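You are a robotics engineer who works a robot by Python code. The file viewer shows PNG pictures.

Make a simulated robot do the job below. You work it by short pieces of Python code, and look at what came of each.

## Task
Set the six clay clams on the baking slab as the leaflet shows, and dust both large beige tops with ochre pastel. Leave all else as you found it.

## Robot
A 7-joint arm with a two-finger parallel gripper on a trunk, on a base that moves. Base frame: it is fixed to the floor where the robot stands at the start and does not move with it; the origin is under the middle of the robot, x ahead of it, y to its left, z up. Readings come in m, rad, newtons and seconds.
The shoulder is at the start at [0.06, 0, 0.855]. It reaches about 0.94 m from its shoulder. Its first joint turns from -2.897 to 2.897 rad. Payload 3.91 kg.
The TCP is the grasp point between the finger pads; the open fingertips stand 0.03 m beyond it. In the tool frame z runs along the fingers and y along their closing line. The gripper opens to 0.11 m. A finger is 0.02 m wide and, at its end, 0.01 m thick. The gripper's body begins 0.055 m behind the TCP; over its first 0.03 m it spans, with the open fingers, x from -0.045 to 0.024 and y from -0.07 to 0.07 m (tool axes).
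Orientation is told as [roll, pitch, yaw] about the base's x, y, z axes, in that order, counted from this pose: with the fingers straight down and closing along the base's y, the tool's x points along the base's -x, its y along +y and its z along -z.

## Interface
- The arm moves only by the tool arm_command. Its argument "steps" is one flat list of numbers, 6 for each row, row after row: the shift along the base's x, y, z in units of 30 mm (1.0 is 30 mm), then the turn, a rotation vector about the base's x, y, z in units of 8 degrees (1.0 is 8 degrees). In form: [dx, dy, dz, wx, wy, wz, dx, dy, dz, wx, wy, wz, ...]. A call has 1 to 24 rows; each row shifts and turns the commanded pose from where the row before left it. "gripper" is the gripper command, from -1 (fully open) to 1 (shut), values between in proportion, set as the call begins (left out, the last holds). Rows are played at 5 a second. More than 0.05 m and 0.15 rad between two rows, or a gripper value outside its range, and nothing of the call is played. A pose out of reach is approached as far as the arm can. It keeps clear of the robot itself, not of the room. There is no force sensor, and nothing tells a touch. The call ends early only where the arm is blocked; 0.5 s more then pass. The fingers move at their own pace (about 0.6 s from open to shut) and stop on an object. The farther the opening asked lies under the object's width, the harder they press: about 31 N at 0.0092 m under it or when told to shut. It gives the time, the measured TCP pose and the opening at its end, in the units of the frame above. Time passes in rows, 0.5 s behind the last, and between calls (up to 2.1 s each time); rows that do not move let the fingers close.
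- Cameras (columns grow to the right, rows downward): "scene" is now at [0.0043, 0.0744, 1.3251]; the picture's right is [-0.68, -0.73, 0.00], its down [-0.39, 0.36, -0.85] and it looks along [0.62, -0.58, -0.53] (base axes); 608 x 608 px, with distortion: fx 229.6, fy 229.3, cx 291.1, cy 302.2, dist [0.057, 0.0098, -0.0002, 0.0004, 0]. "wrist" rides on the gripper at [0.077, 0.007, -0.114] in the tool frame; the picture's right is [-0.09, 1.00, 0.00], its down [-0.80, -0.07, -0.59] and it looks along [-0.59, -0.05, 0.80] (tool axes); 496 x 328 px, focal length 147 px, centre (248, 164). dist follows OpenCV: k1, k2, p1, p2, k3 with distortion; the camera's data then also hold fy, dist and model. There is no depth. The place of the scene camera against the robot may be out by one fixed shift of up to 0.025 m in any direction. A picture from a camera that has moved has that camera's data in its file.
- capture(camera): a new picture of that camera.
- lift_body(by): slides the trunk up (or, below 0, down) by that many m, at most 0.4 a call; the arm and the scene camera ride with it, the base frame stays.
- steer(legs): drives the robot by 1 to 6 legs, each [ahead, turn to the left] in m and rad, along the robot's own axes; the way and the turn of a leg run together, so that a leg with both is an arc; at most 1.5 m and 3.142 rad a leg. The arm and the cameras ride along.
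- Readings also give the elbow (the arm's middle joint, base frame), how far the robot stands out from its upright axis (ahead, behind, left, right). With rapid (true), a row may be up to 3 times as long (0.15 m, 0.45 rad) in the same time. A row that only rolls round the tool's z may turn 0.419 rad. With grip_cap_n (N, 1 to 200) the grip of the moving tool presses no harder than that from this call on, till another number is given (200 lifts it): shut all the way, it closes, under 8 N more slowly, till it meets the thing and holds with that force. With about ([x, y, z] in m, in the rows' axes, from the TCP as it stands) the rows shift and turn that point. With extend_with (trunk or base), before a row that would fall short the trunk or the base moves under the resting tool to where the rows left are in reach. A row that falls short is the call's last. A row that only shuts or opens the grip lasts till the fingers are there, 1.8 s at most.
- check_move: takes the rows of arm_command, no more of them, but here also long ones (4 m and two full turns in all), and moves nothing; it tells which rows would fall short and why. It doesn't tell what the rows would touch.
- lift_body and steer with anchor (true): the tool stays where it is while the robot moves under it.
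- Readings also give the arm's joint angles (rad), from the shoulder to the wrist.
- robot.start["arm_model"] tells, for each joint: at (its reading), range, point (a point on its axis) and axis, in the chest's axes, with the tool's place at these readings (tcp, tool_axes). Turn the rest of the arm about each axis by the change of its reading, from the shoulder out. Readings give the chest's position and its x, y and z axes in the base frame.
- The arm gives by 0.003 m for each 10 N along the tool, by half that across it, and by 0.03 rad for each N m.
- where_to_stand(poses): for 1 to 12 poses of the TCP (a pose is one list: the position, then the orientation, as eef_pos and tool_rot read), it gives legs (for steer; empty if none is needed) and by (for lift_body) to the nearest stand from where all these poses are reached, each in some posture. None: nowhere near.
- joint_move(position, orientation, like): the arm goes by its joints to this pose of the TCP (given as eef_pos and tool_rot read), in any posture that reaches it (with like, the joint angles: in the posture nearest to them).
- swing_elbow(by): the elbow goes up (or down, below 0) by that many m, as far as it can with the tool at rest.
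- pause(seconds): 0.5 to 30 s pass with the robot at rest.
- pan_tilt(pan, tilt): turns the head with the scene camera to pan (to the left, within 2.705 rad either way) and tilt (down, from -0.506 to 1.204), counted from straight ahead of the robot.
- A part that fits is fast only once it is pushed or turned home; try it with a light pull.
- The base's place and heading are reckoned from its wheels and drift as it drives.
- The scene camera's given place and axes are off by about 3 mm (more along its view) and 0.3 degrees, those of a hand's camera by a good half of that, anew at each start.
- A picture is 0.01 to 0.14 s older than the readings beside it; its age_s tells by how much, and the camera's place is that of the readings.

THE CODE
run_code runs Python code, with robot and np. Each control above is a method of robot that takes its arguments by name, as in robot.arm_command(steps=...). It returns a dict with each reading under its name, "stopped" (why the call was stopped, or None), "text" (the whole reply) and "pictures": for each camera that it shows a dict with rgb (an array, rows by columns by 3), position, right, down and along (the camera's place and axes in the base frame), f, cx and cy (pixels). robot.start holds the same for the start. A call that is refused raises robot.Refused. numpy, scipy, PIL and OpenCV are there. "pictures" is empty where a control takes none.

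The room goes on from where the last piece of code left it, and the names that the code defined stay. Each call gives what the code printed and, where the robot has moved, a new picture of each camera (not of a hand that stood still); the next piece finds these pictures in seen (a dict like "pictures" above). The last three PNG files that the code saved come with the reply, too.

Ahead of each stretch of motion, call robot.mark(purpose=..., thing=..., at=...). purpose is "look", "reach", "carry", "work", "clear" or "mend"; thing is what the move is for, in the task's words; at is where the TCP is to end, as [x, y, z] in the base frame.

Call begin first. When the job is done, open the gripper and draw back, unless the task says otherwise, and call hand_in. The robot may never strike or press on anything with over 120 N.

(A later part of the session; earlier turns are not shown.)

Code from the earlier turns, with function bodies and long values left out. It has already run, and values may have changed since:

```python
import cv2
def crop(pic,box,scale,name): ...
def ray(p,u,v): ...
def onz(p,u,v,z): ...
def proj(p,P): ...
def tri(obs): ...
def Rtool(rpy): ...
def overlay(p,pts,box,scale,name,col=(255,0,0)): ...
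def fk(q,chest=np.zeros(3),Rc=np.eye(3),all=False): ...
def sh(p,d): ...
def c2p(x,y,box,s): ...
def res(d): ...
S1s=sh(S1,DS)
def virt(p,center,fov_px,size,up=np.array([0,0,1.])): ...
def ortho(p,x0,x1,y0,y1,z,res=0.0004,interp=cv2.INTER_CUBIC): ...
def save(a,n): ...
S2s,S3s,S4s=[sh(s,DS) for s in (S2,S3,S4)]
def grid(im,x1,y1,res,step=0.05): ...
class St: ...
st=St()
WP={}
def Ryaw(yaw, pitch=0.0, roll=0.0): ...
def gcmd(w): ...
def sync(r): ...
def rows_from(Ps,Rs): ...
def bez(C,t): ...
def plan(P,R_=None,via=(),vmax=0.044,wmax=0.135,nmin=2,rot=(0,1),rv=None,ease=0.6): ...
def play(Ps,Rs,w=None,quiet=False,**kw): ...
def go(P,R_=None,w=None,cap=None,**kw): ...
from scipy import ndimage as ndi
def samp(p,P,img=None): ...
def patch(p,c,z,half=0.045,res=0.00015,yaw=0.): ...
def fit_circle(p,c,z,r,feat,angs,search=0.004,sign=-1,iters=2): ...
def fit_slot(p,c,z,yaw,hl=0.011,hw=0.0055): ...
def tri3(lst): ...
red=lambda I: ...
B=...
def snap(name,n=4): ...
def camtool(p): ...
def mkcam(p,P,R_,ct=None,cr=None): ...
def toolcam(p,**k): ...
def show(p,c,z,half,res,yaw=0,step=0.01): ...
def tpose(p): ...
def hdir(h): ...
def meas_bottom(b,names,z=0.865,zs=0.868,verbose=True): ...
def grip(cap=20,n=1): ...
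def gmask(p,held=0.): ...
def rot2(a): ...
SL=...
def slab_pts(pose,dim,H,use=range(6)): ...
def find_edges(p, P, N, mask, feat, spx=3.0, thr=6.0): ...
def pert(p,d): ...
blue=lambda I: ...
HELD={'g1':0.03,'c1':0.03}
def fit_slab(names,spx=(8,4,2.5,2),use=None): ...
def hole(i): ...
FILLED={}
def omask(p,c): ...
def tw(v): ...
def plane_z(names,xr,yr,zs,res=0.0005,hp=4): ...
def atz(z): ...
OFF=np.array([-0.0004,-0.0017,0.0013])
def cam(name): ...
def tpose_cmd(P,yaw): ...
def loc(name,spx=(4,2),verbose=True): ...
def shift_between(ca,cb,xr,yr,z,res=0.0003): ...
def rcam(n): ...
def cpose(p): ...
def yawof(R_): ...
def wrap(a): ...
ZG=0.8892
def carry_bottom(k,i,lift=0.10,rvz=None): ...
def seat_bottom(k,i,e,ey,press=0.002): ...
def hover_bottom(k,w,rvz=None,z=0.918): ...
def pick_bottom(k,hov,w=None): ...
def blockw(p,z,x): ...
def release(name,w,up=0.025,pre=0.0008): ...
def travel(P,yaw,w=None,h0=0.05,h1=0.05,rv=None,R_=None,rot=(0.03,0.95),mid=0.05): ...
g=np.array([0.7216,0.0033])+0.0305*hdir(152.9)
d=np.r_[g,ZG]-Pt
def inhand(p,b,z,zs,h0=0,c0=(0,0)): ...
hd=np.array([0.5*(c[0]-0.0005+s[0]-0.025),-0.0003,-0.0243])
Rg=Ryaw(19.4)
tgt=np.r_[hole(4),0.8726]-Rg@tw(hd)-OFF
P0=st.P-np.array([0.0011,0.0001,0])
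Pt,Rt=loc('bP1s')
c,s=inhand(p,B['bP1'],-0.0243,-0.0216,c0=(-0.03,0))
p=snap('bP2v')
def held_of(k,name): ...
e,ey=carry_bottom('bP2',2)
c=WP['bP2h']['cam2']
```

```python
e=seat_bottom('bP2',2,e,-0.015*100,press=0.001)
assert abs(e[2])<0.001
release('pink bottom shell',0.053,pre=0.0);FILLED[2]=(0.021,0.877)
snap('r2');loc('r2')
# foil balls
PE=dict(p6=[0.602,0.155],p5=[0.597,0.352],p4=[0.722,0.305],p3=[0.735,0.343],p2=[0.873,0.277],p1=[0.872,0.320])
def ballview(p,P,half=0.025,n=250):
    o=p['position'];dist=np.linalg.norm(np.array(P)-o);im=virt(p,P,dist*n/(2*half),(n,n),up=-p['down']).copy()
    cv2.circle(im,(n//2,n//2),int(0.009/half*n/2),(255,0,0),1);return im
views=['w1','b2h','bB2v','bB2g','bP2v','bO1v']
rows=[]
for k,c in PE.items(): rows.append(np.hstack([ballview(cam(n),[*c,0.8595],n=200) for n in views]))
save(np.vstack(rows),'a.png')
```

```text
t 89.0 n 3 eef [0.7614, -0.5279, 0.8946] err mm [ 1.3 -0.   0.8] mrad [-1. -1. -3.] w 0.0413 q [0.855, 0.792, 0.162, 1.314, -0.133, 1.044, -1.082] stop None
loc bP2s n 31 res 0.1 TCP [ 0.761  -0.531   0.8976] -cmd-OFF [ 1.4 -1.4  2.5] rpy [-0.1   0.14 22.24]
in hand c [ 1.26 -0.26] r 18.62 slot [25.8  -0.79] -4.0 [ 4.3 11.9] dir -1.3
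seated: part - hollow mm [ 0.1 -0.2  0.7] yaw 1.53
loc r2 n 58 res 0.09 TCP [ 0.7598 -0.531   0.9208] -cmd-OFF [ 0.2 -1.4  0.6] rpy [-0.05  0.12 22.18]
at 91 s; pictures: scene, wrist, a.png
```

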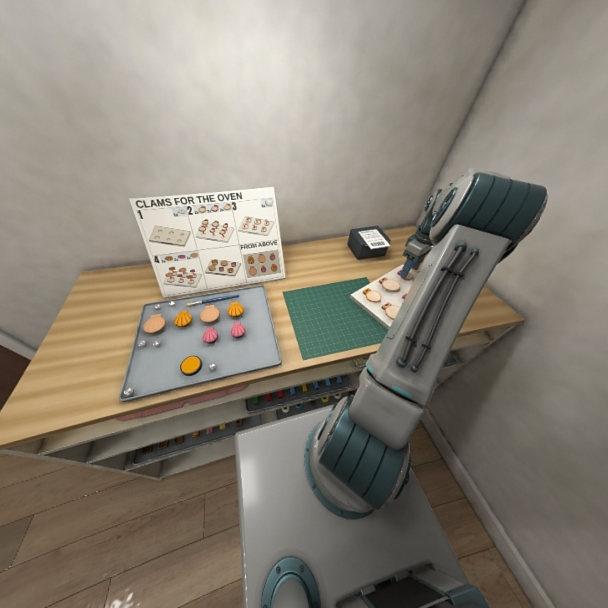

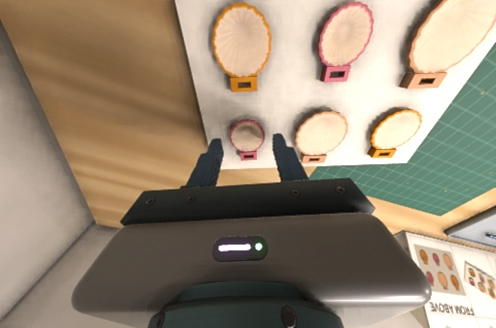

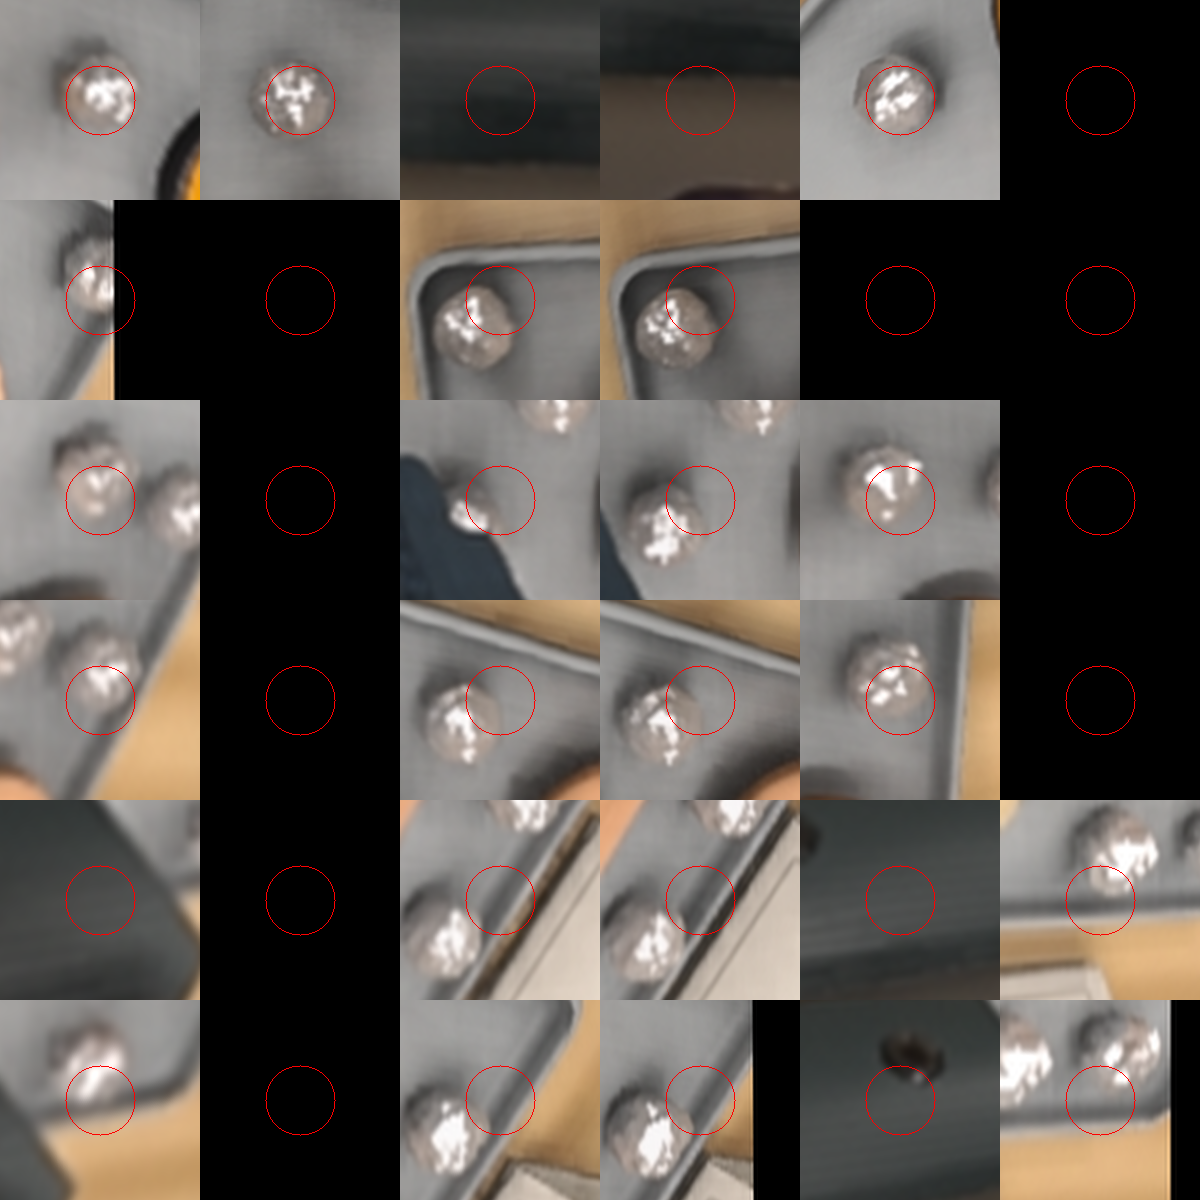

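```python
def unvirt(p,P,x,y,half=0.025,n=200):
    o=p['position'];a=np.array(P)-o;dist=np.linalg.norm(a);a/=dist;r_=np.cross(a,-p['down']);r_/=np.linalg.norm(r_);d=np.cross(a,r_)
    return np.array(P)+(x-n/2)*2*half/n*r_+(y-n/2)*2*half/n*d
ob=dict(p6=[('w1',100,92),('b2h',95,97),('bP2v',96,94)],p5=[('bB2v',74,127),('bB2g',75,127),('w1',101,72)],p4=[('w1',97,77),('bB2g',62,125),('bP2v',84,84)],
 p3=[('w1',102,70),('bB2v',62,124),('bB2g',60,125),('bP2v',86,79)],p2=[('bB2v',40,138),('bB2g',44,140),('bO1v',117,49)],p1=[('w1',92,60),('bB2v',42,134),('bB2g',45,135),('bO1v',121,52)])
PB={}
for k,l in ob.items():
    P,r_=tri3([(cam(n),unvirt(cam(n),[*PE[k],0.8595],x,y)) for n,x,y in l]);PB[k]=P;print(k,np.round(P,4),r_)
save(grid(ortho(cam('bB2v'),0.55,0.92,0.22,0.39,0.861,0.0003),0.92,0.39,0.0003),'a.png')
save(grid(ortho(cam('bO1v'),0.74,0.95,-0.05,0.39,0.861,0.0003),0.95,0.39,0.0003),'b.png')
c=WP['r2']['cam2']
save(np.vstack([np.hstack([show(c,hole(i),0.8726,0.045,0.00018,yaw=19.58) for i in ii]) for ii in((0,1,2),(3,4,5))]),'c.png')
```

```text
p6 [0.6003 0.1551 0.8587] [array([0.1, 0.1]), array([-0.4,  0.3]), array([0.4, 0.1])]
p5 [0.5898 0.3459 0.8606] [array([ 0.1, -0.1]), array([0.5, 0.3]), array([ 0.6, -0.4])]
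p4 [0.7139 0.2992 0.8619] [array([0.8, 0.1]), array([ 1.4, -0.5]), array([-1.7, -0.6])]
p3 [0.7251 0.3361 0.8627] [array([0.6, 0.6]), array([-0.3, -0.2]), array([ 0.7, -0.4]), array([-1.5, -0.6])]
p2 [0.8547 0.2674 0.863 ] [array([-0.1, -0.1]), array([-0.1,  0.1]), array([0. , 0.1])]
p1 [0.8541 0.3094 0.8624] [array([0.6, 0.5]), array([-0.4, -0.1]), array([-0.1,  0.2]), array([-1.3, -0.4])]
at 91 s; pictures: a.png, b.png, c.png
```

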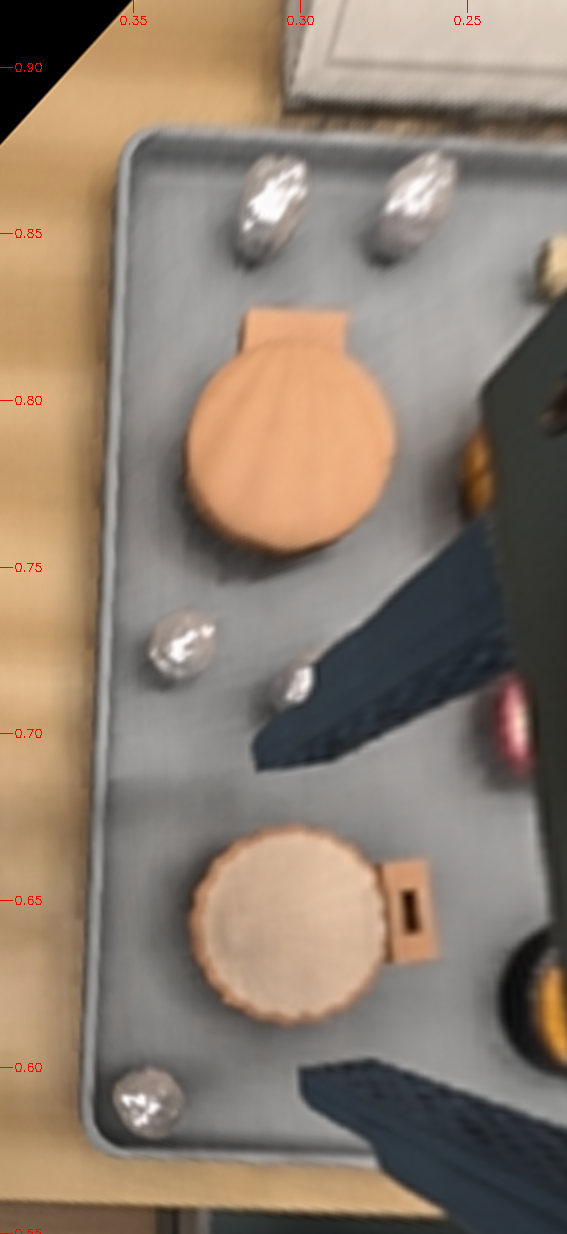

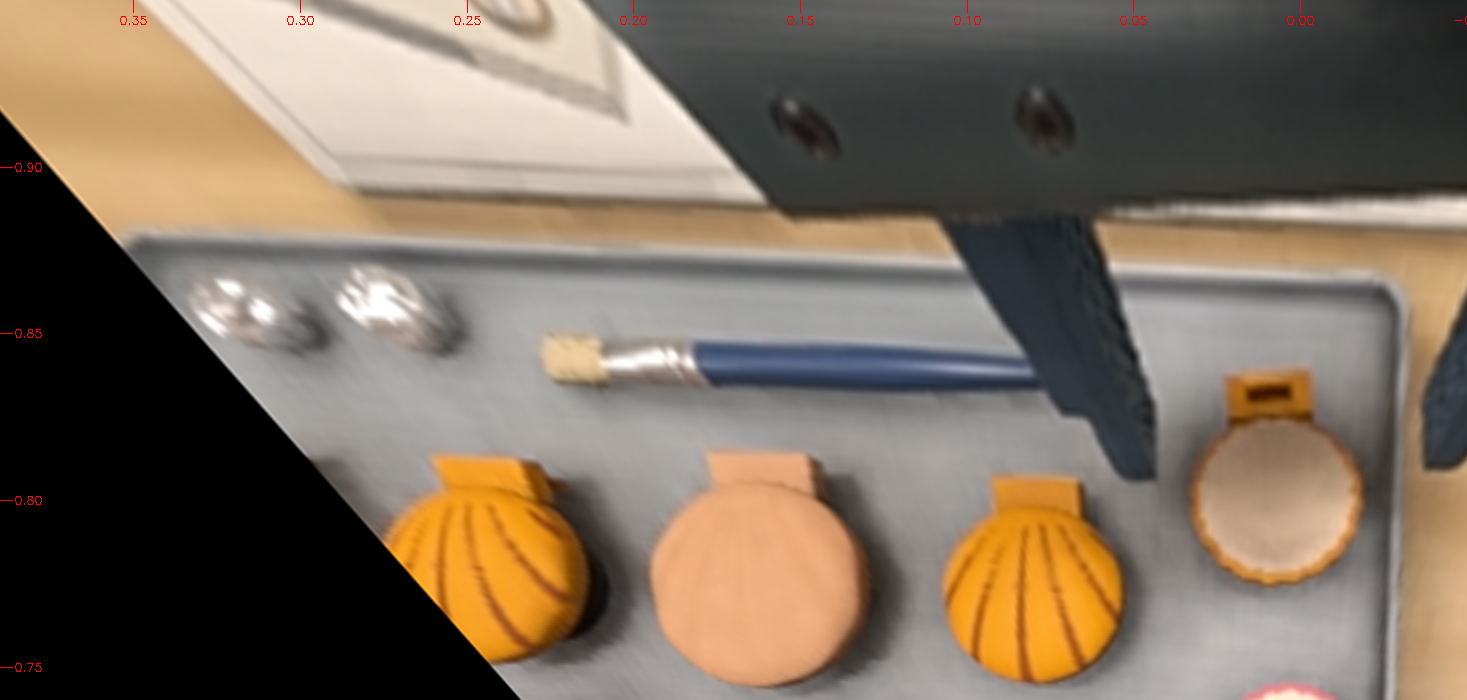

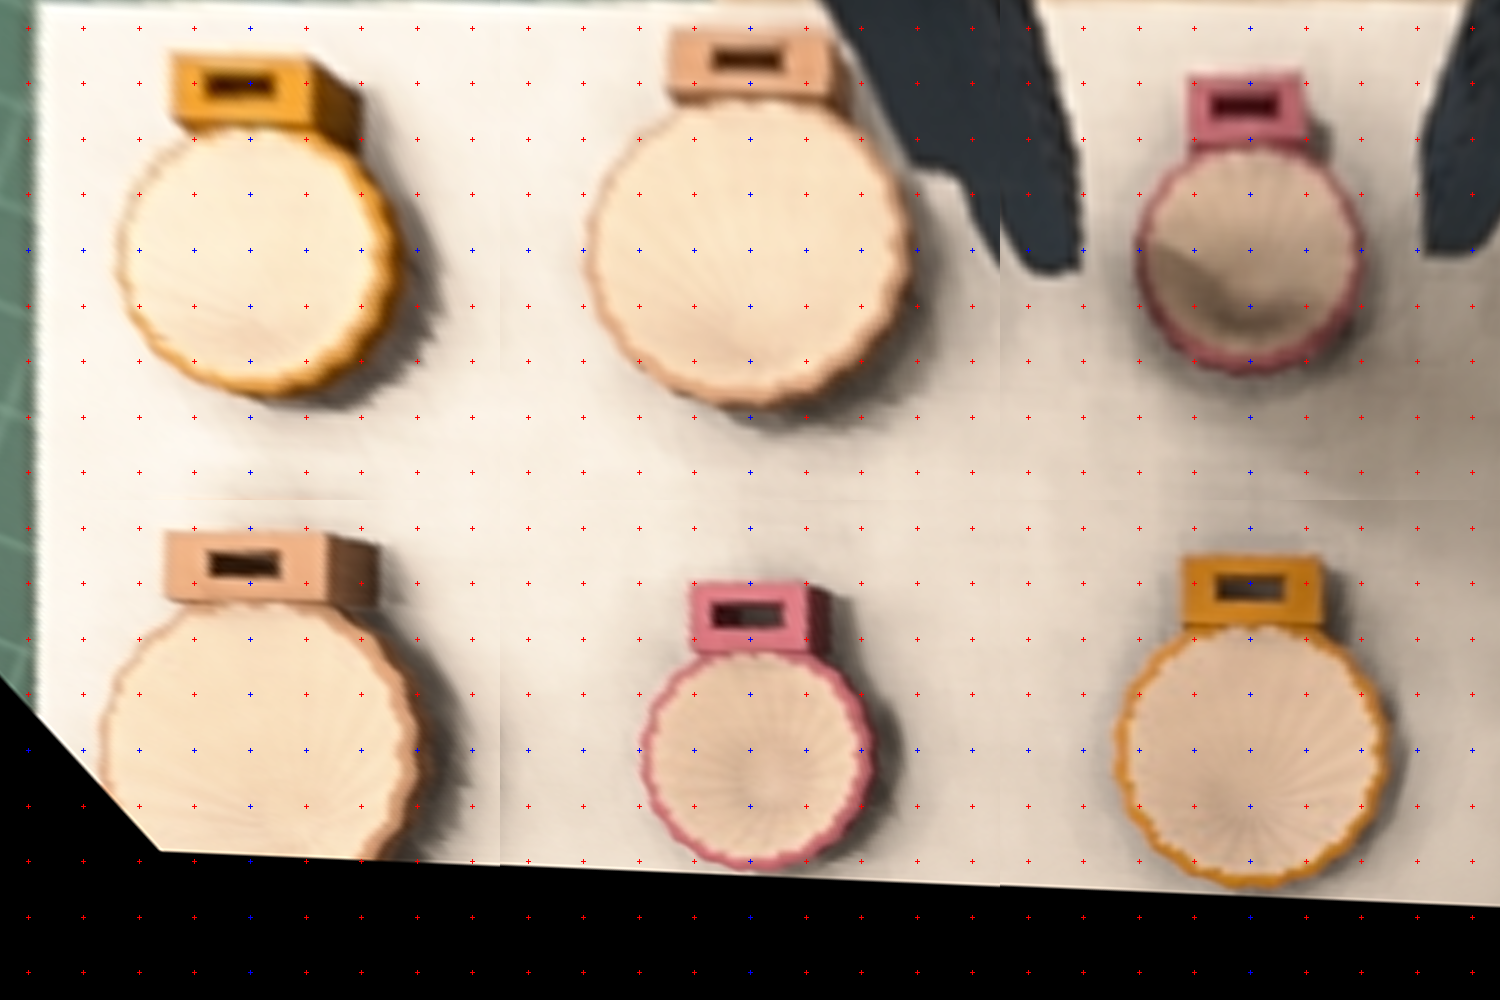

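```python
def enh(c,ctr,z,half=0.032,res=0.00016,yaw=19.58,gain=22):
    a=patch(c,ctr,z,half,res,yaw).astype(float).mean(-1);m=ndi.gaussian_filter(a,14)
    im=np.clip(128+gain*(ndi.gaussian_filter(a,1.5)-m),0,255).astype(np.uint8);im=np.dstack([im]*3).copy()
    for s in np.arange(-0.03,half,0.01):
        for t in np.arange(-0.03,half,0.01): cv2.drawMarker(im,(int(round((half-t)/res)),int(round((half-s)/res))),(255,0,0),cv2.MARKER_CROSS,5,1)
    return im
L=[('bO2h',3),('bO2s',3),('bP1s',3),('r2',1),('r2',5),('bP2s',5),('bP1s',5),('r2',0),('r2',4),('bP2s',4),('bO1s',3),('bP2s',3)]
ims=[enh(WP[n]['cam2'],hole(i),0.8726,half=0.03) for n,i in L]
save(np.vstack([np.hstack(ims[j:j+4]) for j in (0,4,8)]),'a.png')
for n,i in L:
    o=WP[n]['cam2']['position'];print(n,i,np.round(rot2(-SL['pose'][2])@(o[:2]-hole(i))/(o[2]-0.8726),2))
```

```text
bO2h 3 [0.06 0.06]
bO2s 3 [0.07 0.07]
bP1s 3 [-0.33 -0.58]
r2 1 [-0.49 -0.51]
r2 5 [0.04 0.03]
bP2s 5 [0.06 0.04]
bP1s 5 [-0.33  0.7 ]
r2 0 [-0.49 -1.05]
r2 4 [ 0.04 -0.51]
bP2s 4 [ 0.06 -0.6 ]
bO1s 3 [-0.55 -1.17]
bP2s 3 [ 0.06 -1.23]
at 91 s; pictures: a.png
```

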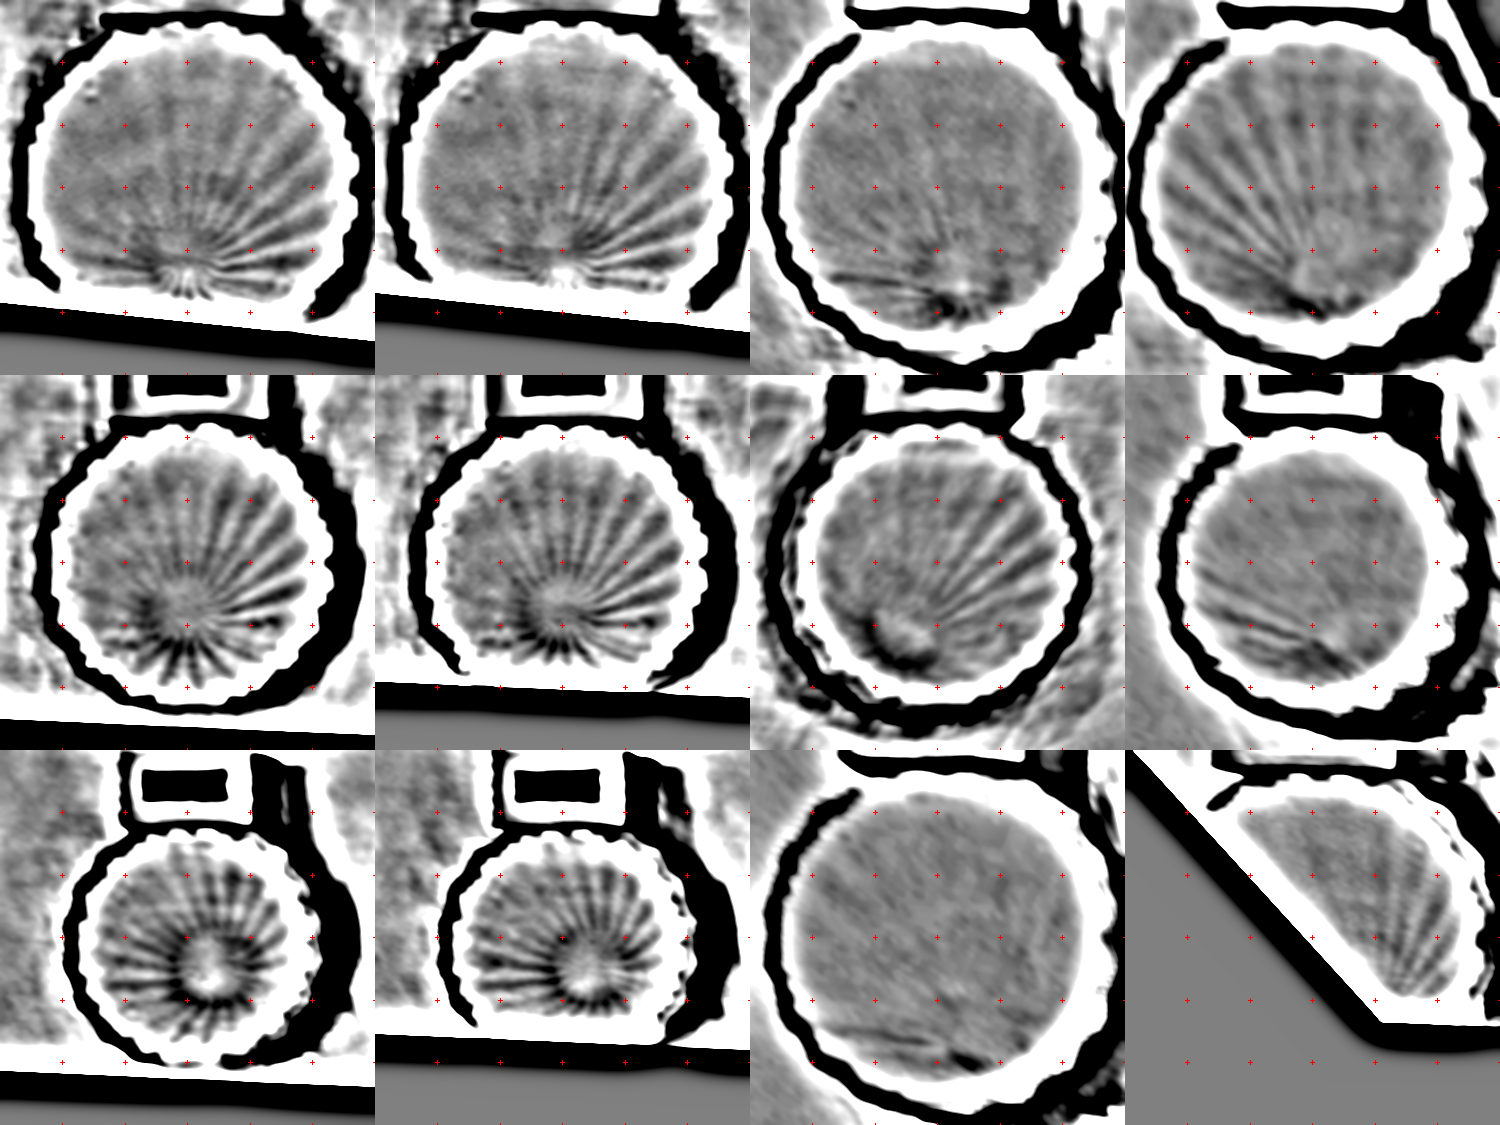

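```python
RAD={0:0.025,1:0.029,2:0.021,3:0.029,4:0.021,5:0.025}
def dish(i): return np.r_[hole(i)+rot2(SL['pose'][2])@[-(RAD[i]-0.016),0],0.8765]
def find_ball(c,P,z=None,r=0.0103,rng=0.006):
    n=200;half=0.025;o=c['position'];im=virt(c,P,np.linalg.norm(np.array(P)-o)*n/(2*half),(n,n),up=-c['down']).astype(float)
    ch=(im[...,0]-im[...,2])/(im.sum(-1)+30)*100;g=im.mean(-1);tex=np.abs(g-ndi.gaussian_filter(g,5))
    F=np.clip(ch,-1,3.5)/3.5+np.clip(ndi.gaussian_filter(tex,2)/10,0,1)*0.5+0.7*(g>215)
    yy,xx=np.mgrid[-60:61,-60:61];rr=np.hypot(xx,yy)*2*half/n;K=(rr<r)*1./(rr<r).sum()-((rr>r)&(rr<r*1.3))*1./((rr>r)&(rr<r*1.3)).sum()
    S=cv2.filter2D(F,-1,K);m=int(rng/half*n/2);sub=S[100-m:101+m,100-m:101+m];k=np.unravel_index(sub.argmax(),sub.shape);y,x=k[0]+100-m,k[1]+100-m
    Q=unvirt(c,P,x,y);z=P[2] if z is None else z;Q=o+(Q-o)*(z-o[2])/(Q[2]-o[2])
    v=cv2.resize(im.astype(np.uint8),None,fx=2,fy=2,interpolation=cv2.INTER_CUBIC);cv2.circle(v,(2*x,2*y),int(r/half*n),(255,0,0),1)
    return Q,v
def hover_ball(k,yaw,w=0.032,z=0.917):
    robot.mark(purpose="reach", thing="foil ball", at=[float(PB[k][0]),float(PB[k][1]),0.8905])
    travel([*PB[k][:2],z],yaw,w=w);p=snap(k+'v');Q,v=find_ball(cam(p),np.r_[PB[k][:2],0.861]);print('ball',np.round(Q,4),np.round((Q-PB[k])*1000,1))
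    save(np.hstack([v,show(cam(p),Q[:2],0.861,0.05,0.00025,yaw=yaw)]),'a.png');return Q
Q=hover_ball('p6',19.5)
```

```text
t 94.7 n 18 eef [0.6012, 0.1575, 0.9158] err mm [0.5 0.7 0.1] mrad [-1. -0.  2.] w 0.0318 q [-0.148, 0.283, 0.682, 2.224, -0.271, 0.716, 0.658] stop None
ball [0.6005 0.1575 0.861 ] [0.2 2.4 2.3]
at 95 s; pictures: scene, wrist, a.png
```

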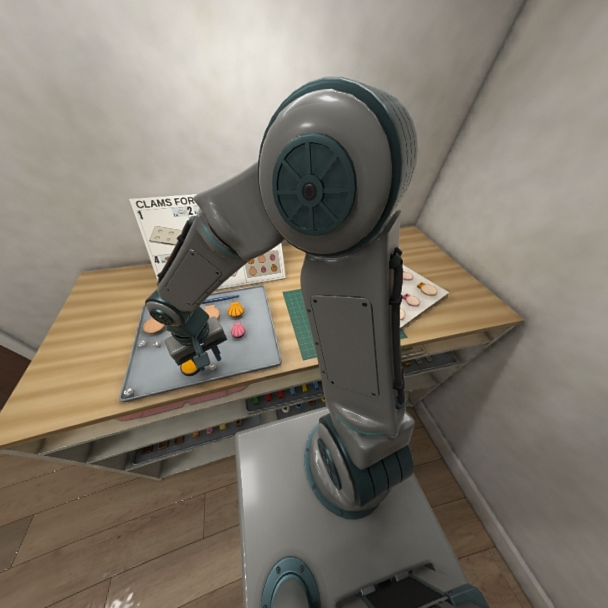

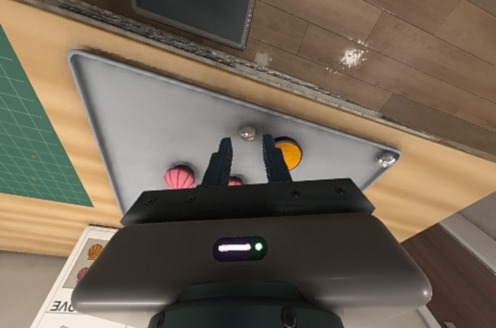

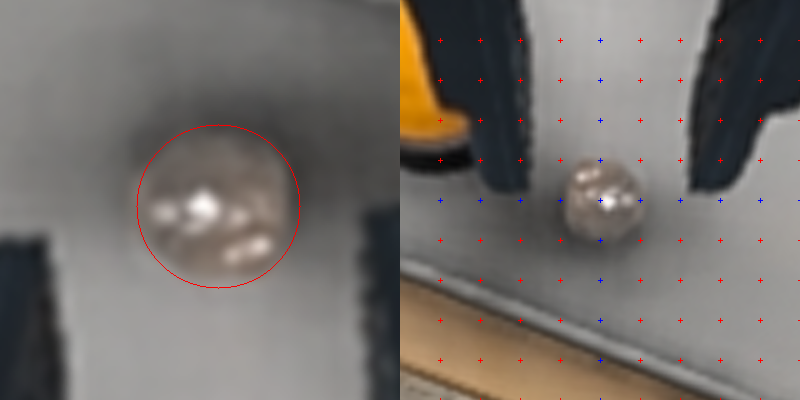

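```python
ZB=0.8900
def pick_ball(k,Q,cap=8):
    Pt,Rt=cpose(WP[k+'v']);d=np.r_[Q[:2],ZB]-Pt;assert np.abs(d[:2]).max()<0.008
    go(st.P+d,via=[st.P+d*[1,1,0.3]],vmax=0.014);r=grip(cap);p=snap(k+'g');HELD[k+'g']=0.013
    Qh,v=find_ball(toolcam(p),np.array([0,0,-0.0295]),r=0.0098);print('in hand',np.round(Qh*1000,1),'w',r['grip_width']);save(v,'b.png')
    assert 0.015<r['grip_width']<0.023 and abs(r['eef_pos'][2]-st.P[2])<0.0035
    return Qh*[1,0,1]
def carry_ball(k,i,Qh,up=0.007):
    Rg=Ryaw(19.4);tgt=dish(i)-Rg@tw(Qh)-OFF-[0.0008,-0.0005,0.0003]
    robot.mark(purpose="carry", thing="foil ball into a bottom shell", at=[float(x) for x in tgt])
    go(tgt+[0,0,up],Rg,via=[st.P+[0,0,0.1],0.5*(st.P+tgt)+[0,0,0.05],tgt+[0,0,0.09]],rot=(0.1,0.9))
    p=snap(k+'h');HELD[k+'h']=0.013;Pt,Rt=loc(k+'h');Q2,v=find_ball(toolcam(p),Qh,r=0.0098,rng=0.002)
    e=Pt+Rt@tw(Qh)-dish(i);print('ball - dish',np.round(e*1000,1),'w',p['w'])
    save(np.hstack([v,show(p['cam2'],hole(i),0.8726,0.05,0.00025,yaw=19.58)]),'a.png');return e
Qh=pick_ball('p6',Q-[0,0.0005,0])
e=carry_ball('p6',3,Qh)
```

```text
t 95.6 n 2 eef [0.6011, 0.1578, 0.8899] err mm [0.3 0.6 0.7] mrad [-1. -0.  2.] w 0.0318 q [-0.194, 0.344, 0.639, 2.244, -0.337, 0.648, 0.716] stop None
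t 96.7 n 1 eef [0.6008, 0.1575, 0.8902] err mm [-0.   0.3  1. ] mrad [-3.  2. -5.] w 0.0189 q [-0.195, 0.342, 0.637, 2.244, -0.335, 0.648, 0.721] stop None
in hand [  1.6  -0.9 -29.5] w 0.0189
t 100.2 n 15 eef [0.6109, -0.4012, 0.9124] err mm [ 0.9 -0.4  1. ] mrad [-1.  3. -7.] w 0.0189 q [0.803, 0.332, 0.009, 2.079, -0.005, 0.735, -1.145] stop None
loc p6h n 63 res 0.12 TCP [ 0.6095 -0.402   0.913 ] -cmd-OFF [-0.1  0.5  0.3] rpy [ 0.07  0.26 19.02]
ball - dish [-1.  1.  7.] w 0.0189
at 100 s; pictures: scene, wrist, b.png, a.png
```

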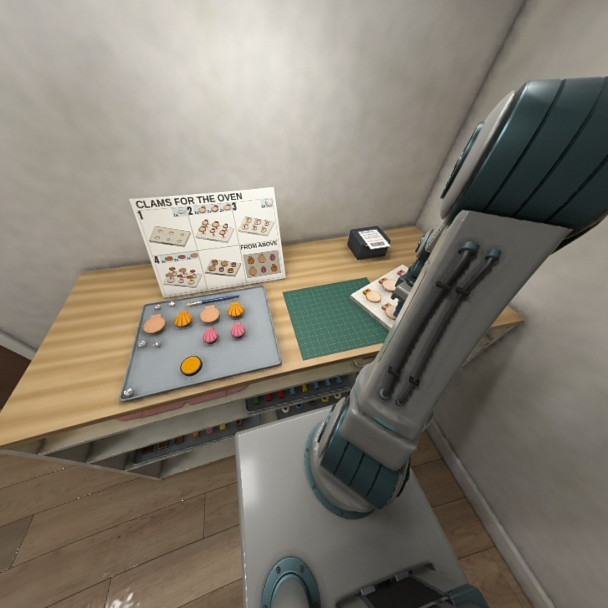

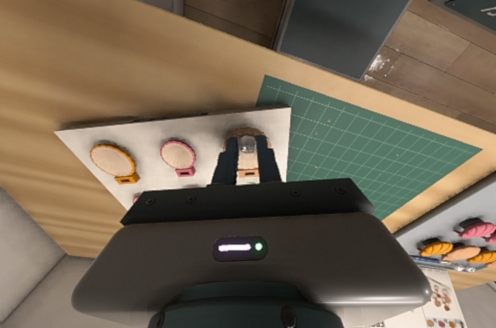

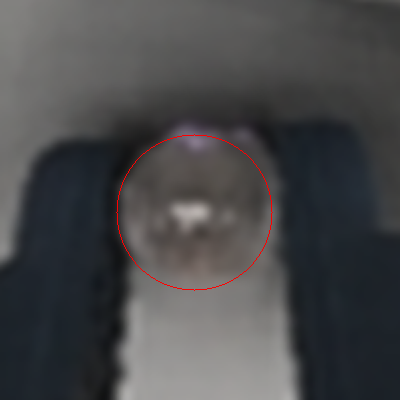

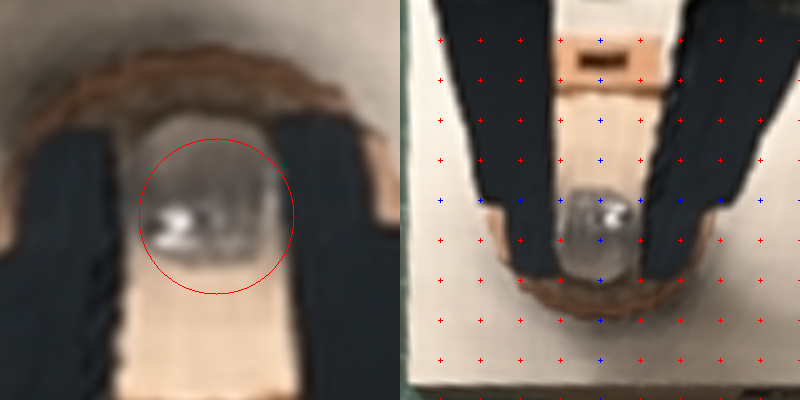

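```python
def dish(i): return np.r_[hole(i)+rot2(SL['pose'][2])@[-(RAD[i]-0.016),0],0.8757]
Qh=np.array([0.0002,0,-0.030]);Pt,Rt=WP['p6h']['Pt'],WP['p6h']['Rt'];e=Pt+Rt@tw(Qh)-dish(3);print(e)
play([st.P-e*[1,1,0.55],st.P-e],[st.R]*2)
p=snap('p6s');HELD['p6s']=0.013;loc('p6s')
release('foil ball',0.029,pre=0.0)
p=snap('p6r');loc('p6r')
Q,v=find_ball(p['cam2'],dish(3),r=0.0095,rng=0.0005)
save(np.hstack([v,show(p['cam2'],hole(3),0.8726,0.05,0.00025,yaw=19.58)]),'a.png')
```

```text
[-0.00236313  0.00048416  0.00728018]
t 100.8 n 2 eef [0.6123, -0.4015, 0.9057] err mm [-0.  -0.2  1.6] mrad [-3.  2. -7.] w 0.0189 q [0.799, 0.347, 0.007, 2.077, -0.007, 0.719, -1.141] stop None
loc p6s n 65 res 0.09 TCP [ 0.6119 -0.4029  0.9066] -cmd-OFF [-0.   0.1  1.1] rpy [ 0.03  0.24 19.02]
loc p6r n 63 res 0.1 TCP [ 0.6113 -0.4032  0.9317] -cmd-OFF [-0.7 -0.2  1.3] rpy [-1.000e-02  2.600e-01  1.901e+01]
at 103 s; pictures: scene, wrist, a.png
```

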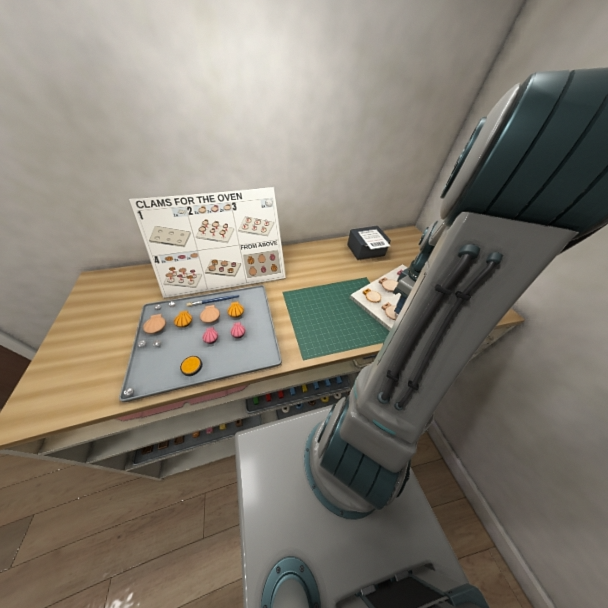

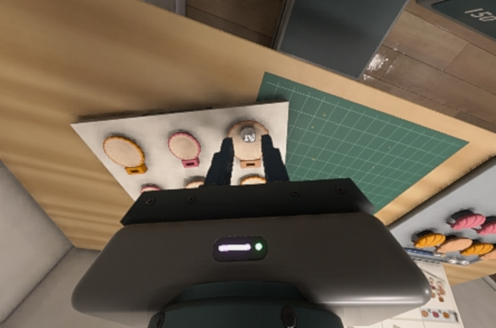

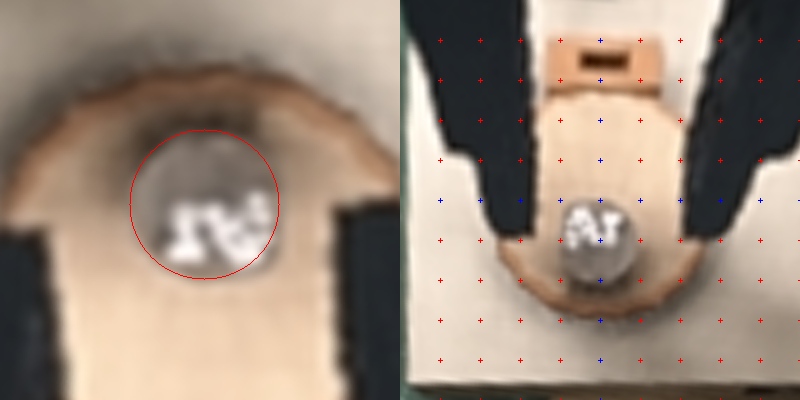

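```python
def set_ball(k,i,Qh,up=0.006,R0_=None,rot=(0.1,0.9)):
    Rg=Ryaw(19.4) if R0_ is None else R0_;tgt=dish(i)-Rg@tw(Qh)-OFF-[0.0006,-0.0004,0.0003]
    robot.mark(purpose="carry", thing="foil ball into a bottom shell", at=[float(x) for x in tgt])
    go(tgt+[0,0,up],Rg,via=[st.P+[0,0,0.1],0.5*(st.P+tgt)+[0,0,0.05],tgt+[0,0,0.09]],rot=rot)
    p=snap(k+'h');HELD[k+'h']=0.013;Pt,Rt=loc(k+'h')
    e=Pt+Rt@tw(Qh)-dish(i)-[0,0,0.0004];print('ball - dish',np.round(e*1000,1),'w',p['w']);assert p['w']>0.016 and np.abs(e[:2]).max()<0.004
    play([st.P-e*[1,1,0.55],st.P-e],[st.R]*2)
    release('foil ball',0.029,pre=0.0)
    p=snap(k+'r');loc(k+'r')
    save(np.hstack([show(WP[k+'h']['cam2'],hole(i),0.8726,0.05,0.00025,yaw=19.58),show(p['cam2'],hole(i),0.8726,0.05,0.00025,yaw=19.58)]),'c.png')
for k in PB: PB[k][2]=0.860
def hover_ball(k,yaw,w=0.030,z=0.917):
    robot.mark(purpose="reach", thing="foil ball", at=[float(PB[k][0]),float(PB[k][1]),0.8905])
    travel([*PB[k][:2],z],yaw,w=w);p=snap(k+'v');Q,v=find_ball(cam(p),PB[k],r=0.0096);print('ball',np.round(Q,4),np.round((Q-PB[k])*1000,1))
    save(np.hstack([v,show(cam(p),Q[:2],0.860,0.05,0.00025,yaw=yaw)]),'a.png');return Q
Q=hover_ball('p4',35)
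assert np.abs(Q-PB['p4']).max()<0.0045
pick_ball('p4',Q)
set_ball('p4',0,np.array([0,0,-0.030]))
Q=hover_ball('p3',78)
```

```text
t 106.7 n 18 eef [0.7123, 0.3009, 0.9172] err mm [-2.   0.   1.5] mrad [-3.  1. -5.] w 0.0296 q [-0.469, 0.661, 0.503, 1.587, -0.363, 0.99, 0.461] stop None
ball [0.7159 0.3047 0.86  ] [2.  5.5 0. ]
Traceback (most recent call last):
  File "code46", line 17, in <module>
    assert np.abs(Q-PB['p4']).max()<0.0045
           ^^^^^^^^^^^^^^^^^^^^^^^^^^^^^^^
AssertionError
at 107 s; pictures: scene, wrist, a.png
```

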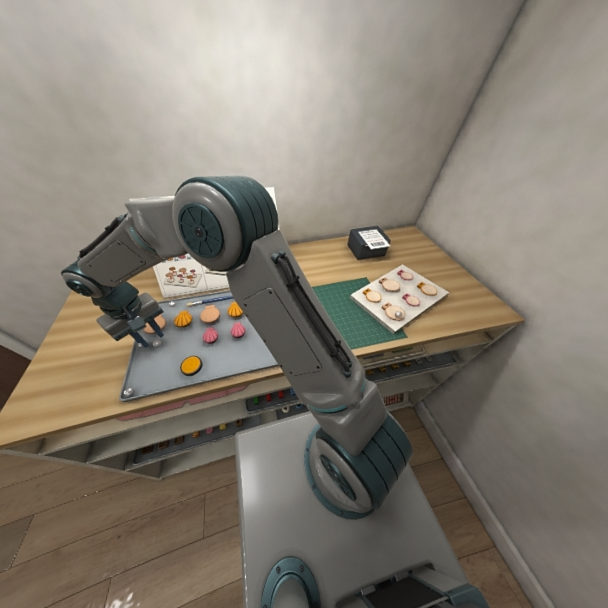

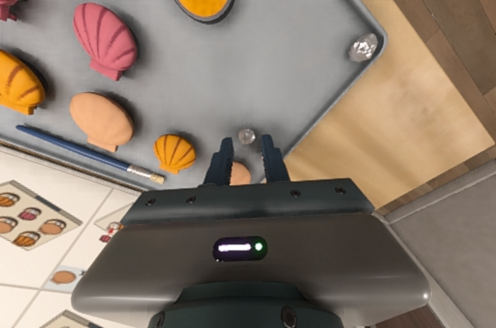

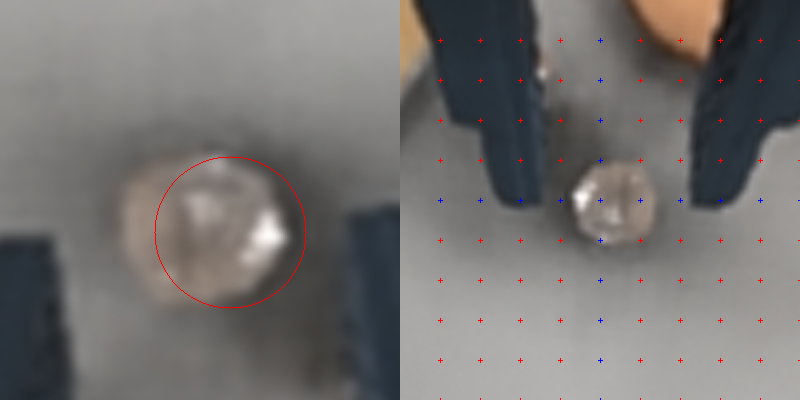

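```python
def adj(Q,yaw,fwd,left): return Q+np.r_[rot2(np.radians(yaw))@[fwd,left],0]
pick_ball('p4',adj(Q,35,-0.0006,-0.0035))
set_ball('p4',0,np.array([0,0,-0.030]))
Q=hover_ball('p3',78)
```

```text
t 107.5 n 2 eef [0.7184, 0.3026, 0.8903] err mm [0.1 0.2 1.3] mrad [ 0.  0. -5.] w 0.0296 q [-0.48, 0.707, 0.482, 1.587, -0.382, 0.942, 0.468] stop None
t 108.9 n 1 eef [0.7182, 0.3029, 0.89] err mm [-0.1  0.5  1. ] mrad [-3. -1. -0.] w 0.0172 q [-0.482, 0.707, 0.482, 1.587, -0.382, 0.942, 0.464] stop None
in hand [ -0.1  -1.  -29.5] w 0.0172
t 113.0 n 18 eef [0.6933, -0.3717, 0.9102] err mm [-2.4 -1.1  0.1] mrad [ 1.  1. -3.] w 0.0172 q [0.77, 0.428, 0.187, 1.934, -0.112, 0.789, -0.88] stop None
loc p4h n 51 res 0.1 TCP [ 0.6943 -0.3723  0.9117] -cmd-OFF [-1.  -0.   0.3] rpy [-0.07  0.23 19.35]
ball - dish [-1.7  0.3  5.6] w 0.0172
t 113.6 n 2 eef [0.6966, -0.3716, 0.9051] err mm [-0.9 -0.7  0.6] mrad [-3.  1. -4.] w 0.0172 q [0.764, 0.44, 0.183, 1.934, -0.115, 0.777, -0.874] stop None
loc p4r n 77 res 0.03 TCP [ 0.6966 -0.373   0.9313] -cmd-OFF [-0.4 -0.3  0.5] rpy [-0.15  0.23 19.31]
t 119.3 n 18 eef [0.7238, 0.337, 0.9178] err mm [-1.7 -0.8  2.1] mrad [-6.  0. -5.] w 0.0292 q [-0.473, 0.77, 0.599, 1.426, -0.463, 1.093, -0.22] stop None
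ball [0.7255 0.3421 0.86  ] [0.3 6.  0. ]
at 119 s; pictures: scene, wrist, b.png, c.png, a.png
```

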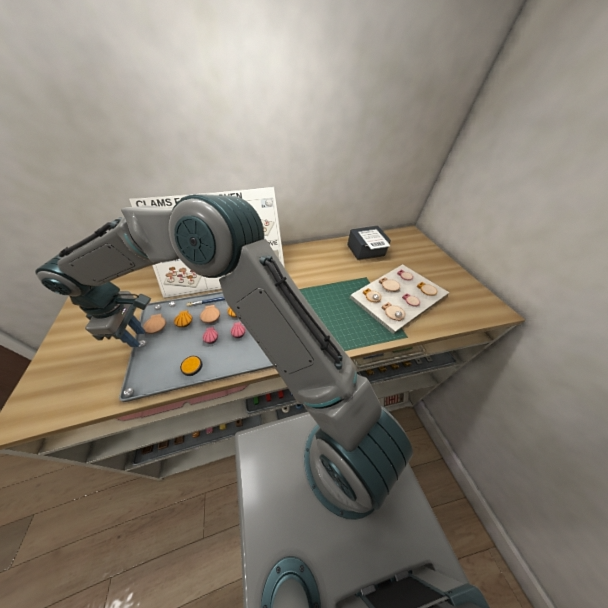

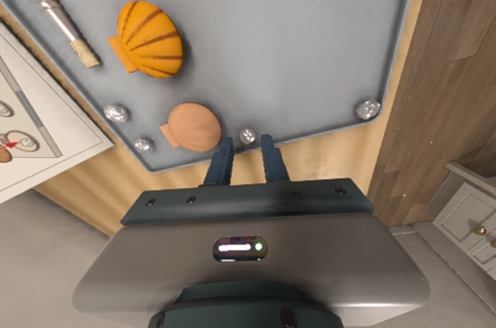

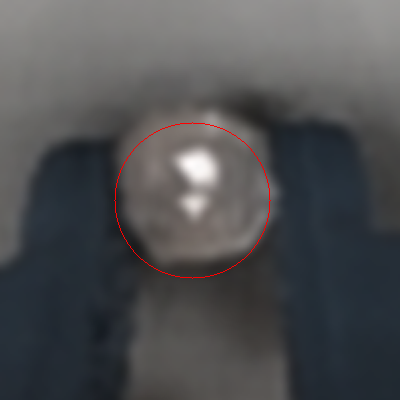

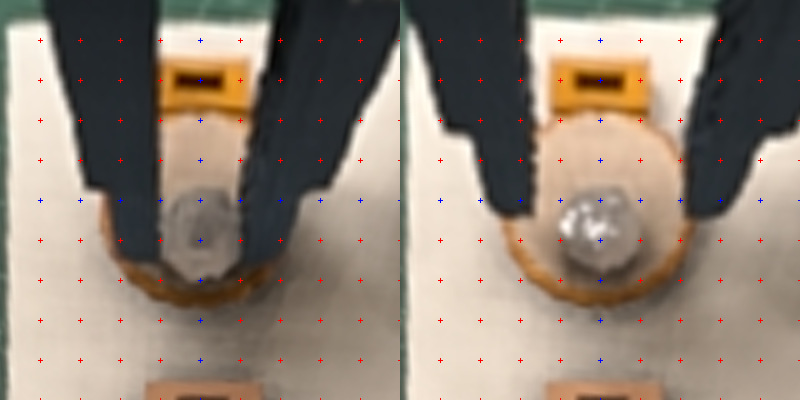

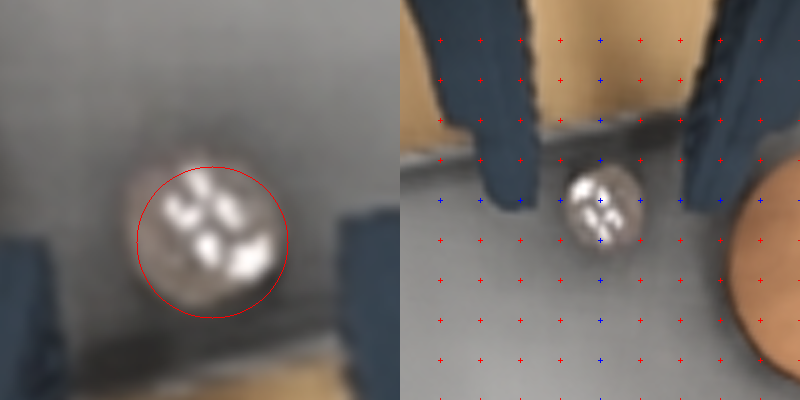

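```python
pick_ball('p3',adj(Q,78,-0.004,0.0))
set_ball('p3',1,np.array([0.0022,0,-0.030]))
# leaflet lean from the scene pictures
for nm,l in dict(TL=[(S1s,253.2,200.3),(S2s,208.3,218.3)],TR=[(S1s,357.5,200.8),(S2s,343,218.3),(S3s,49,100)],BR=[(S1s,354,276),(S2s,340.5,314),(S3s,153,245)]).items(): print(nm,tri(l))
PB['p2'][:2]=[0.8565,0.2695];PB['p1'][:2]=[0.856,0.3115]
for k in('p1','p2'):
    for n in ('p3v','p3g'):
        print(k,n,find_ball(cam(n),PB[k],r=0.0096)[0])
save(np.hstack([ballview(cam(n),PB[k],n=300) for k in('p1','p2') for n in ('p3v','p3g')]),'a.png')
```

```text
t 120.3 n 3 eef [0.7248, 0.3401, 0.8881] err mm [-0.3  0.3  0.4] mrad [-6.  1. -5.] w 0.0292 q [-0.487, 0.808, 0.578, 1.445, -0.48, 1.035, -0.202] stop None
t 121.6 n 1 eef [0.7251, 0.3399, 0.8885] err mm [-0.   0.1  0.8] mrad [-5.  1. -1.] w 0.0184 q [-0.487, 0.81, 0.579, 1.443, -0.482, 1.038, -0.209] stop None
in hand [  5.8  -0.3 -29.5] w 0.0184
t 126.2 n 21 eef [0.7195, -0.4534, 0.9102] err mm [ 0.9 -0.2  0.1] mrad [-2. -2.  2.] w 0.0184 q [0.855, 0.579, 0.192, 1.674, -0.134, 0.899, -0.972] stop None
loc p3h n 62 res 0.04 TCP [ 0.7183 -0.4554  0.9113] -cmd-OFF [ 0.1 -0.5 -0.1] rpy [-0.18  0.06 19.49]
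ball - dish [-0.5 -0.2  5.2] w 0.0184
t 126.8 n 2 eef [0.7182, -0.4541, 0.9062] err mm [-0.9 -1.1  1.3] mrad [-2.  0.  2.] w 0.0184 q [0.853, 0.585, 0.19, 1.677, -0.136, 0.888, -0.97] stop None
loc p3r n 78 res 0.07 TCP [ 0.7186 -0.4555  0.9317] -cmd-OFF [-0.1 -0.8  0.6] rpy [-0.16  0.09 19.04]
TL (array([1.07351782, 0.30692339, 1.10928245]), [array([0.2, 0.5]), array([-0.3, -0.6])])
TR (array([ 1.06562451, -0.12778455,  1.1090797 ]), [array([0.3, 0.1]), array([-0.4, -0.3]), array([0.1, 0.3])])
BR (array([ 0.88676528, -0.11575219,  0.85389279]), [array([0.4, 0.1]), array([-0.6,  0.1]), array([-0.1, -0.4])])
p1 p3v [0.85971184 0.31193814 0.86      ]
p1 p3g [0.86063704 0.31215406 0.86      ]
p2 p3v [0.86140812 0.26848415 0.86      ]
p2 p3g [0.86057443 0.26809183 0.86      ]
at 129 s; pictures: scene, wrist, b.png, c.png, a.png
```

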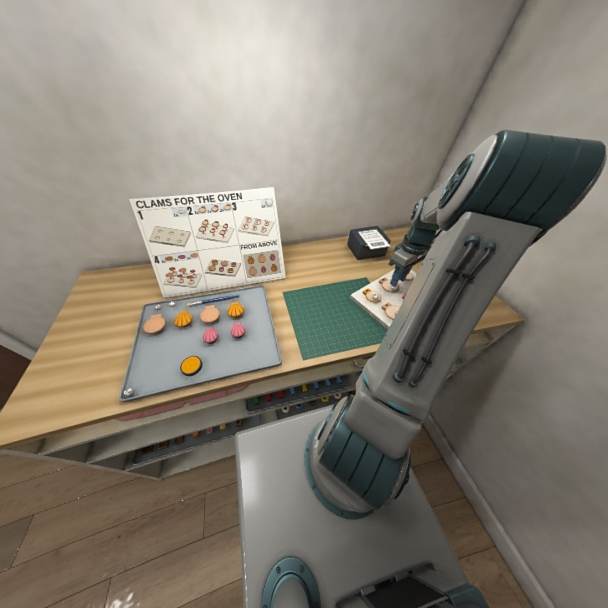

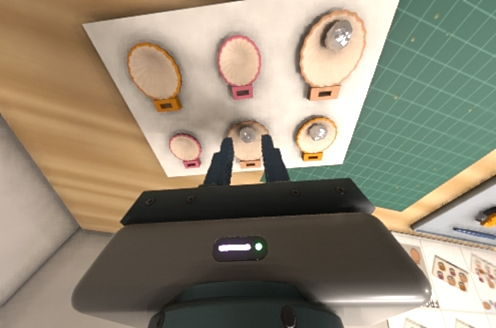

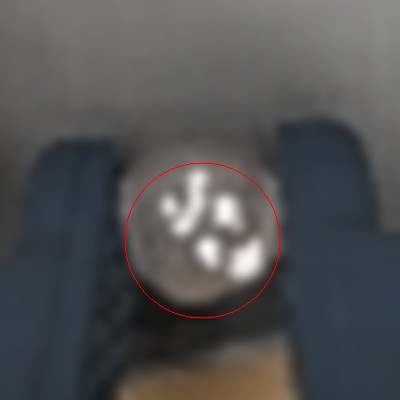

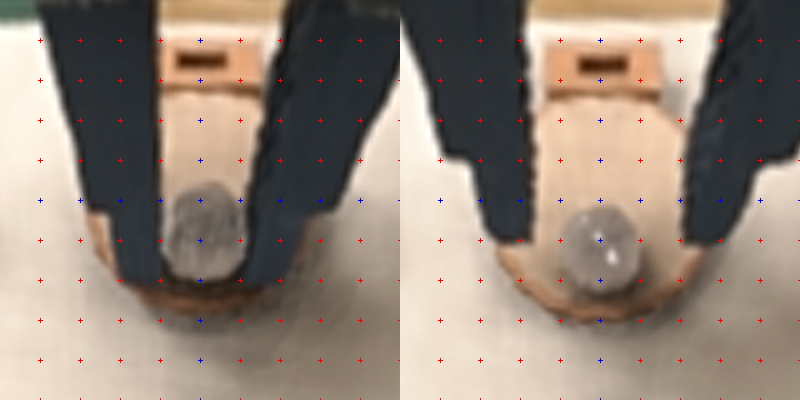

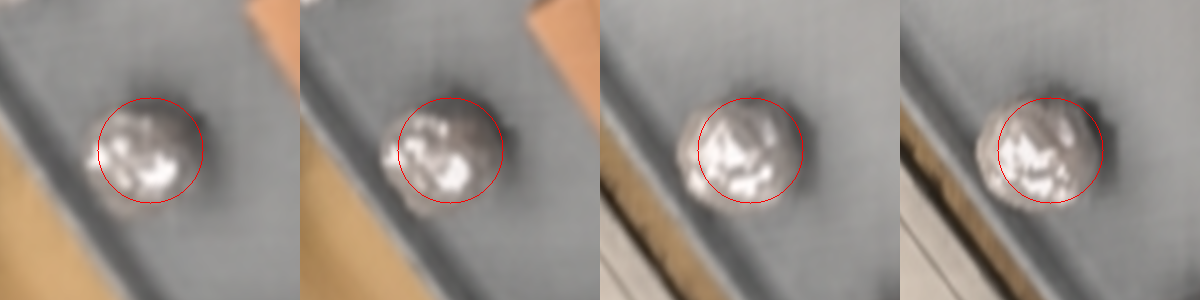

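```python
PB['p2'][:2]=[0.857,0.2685];PB['p1'][:2]=[0.857,0.3118]
Q=hover_ball('p2',0)
```

```text
t 132.9 n 19 eef [0.8577, 0.2694, 0.9175] err mm [ 0.3 -0.8  1.8] mrad [ 2.  4. -4.] w 0.0289 q [-0.463, 0.871, 0.298, 1.126, -0.243, 1.18, 0.735] stop None
ball [0.8579 0.2666 0.86  ] [ 0.9 -1.9  0. ]
at 133 s; pictures: scene, wrist, a.png
```

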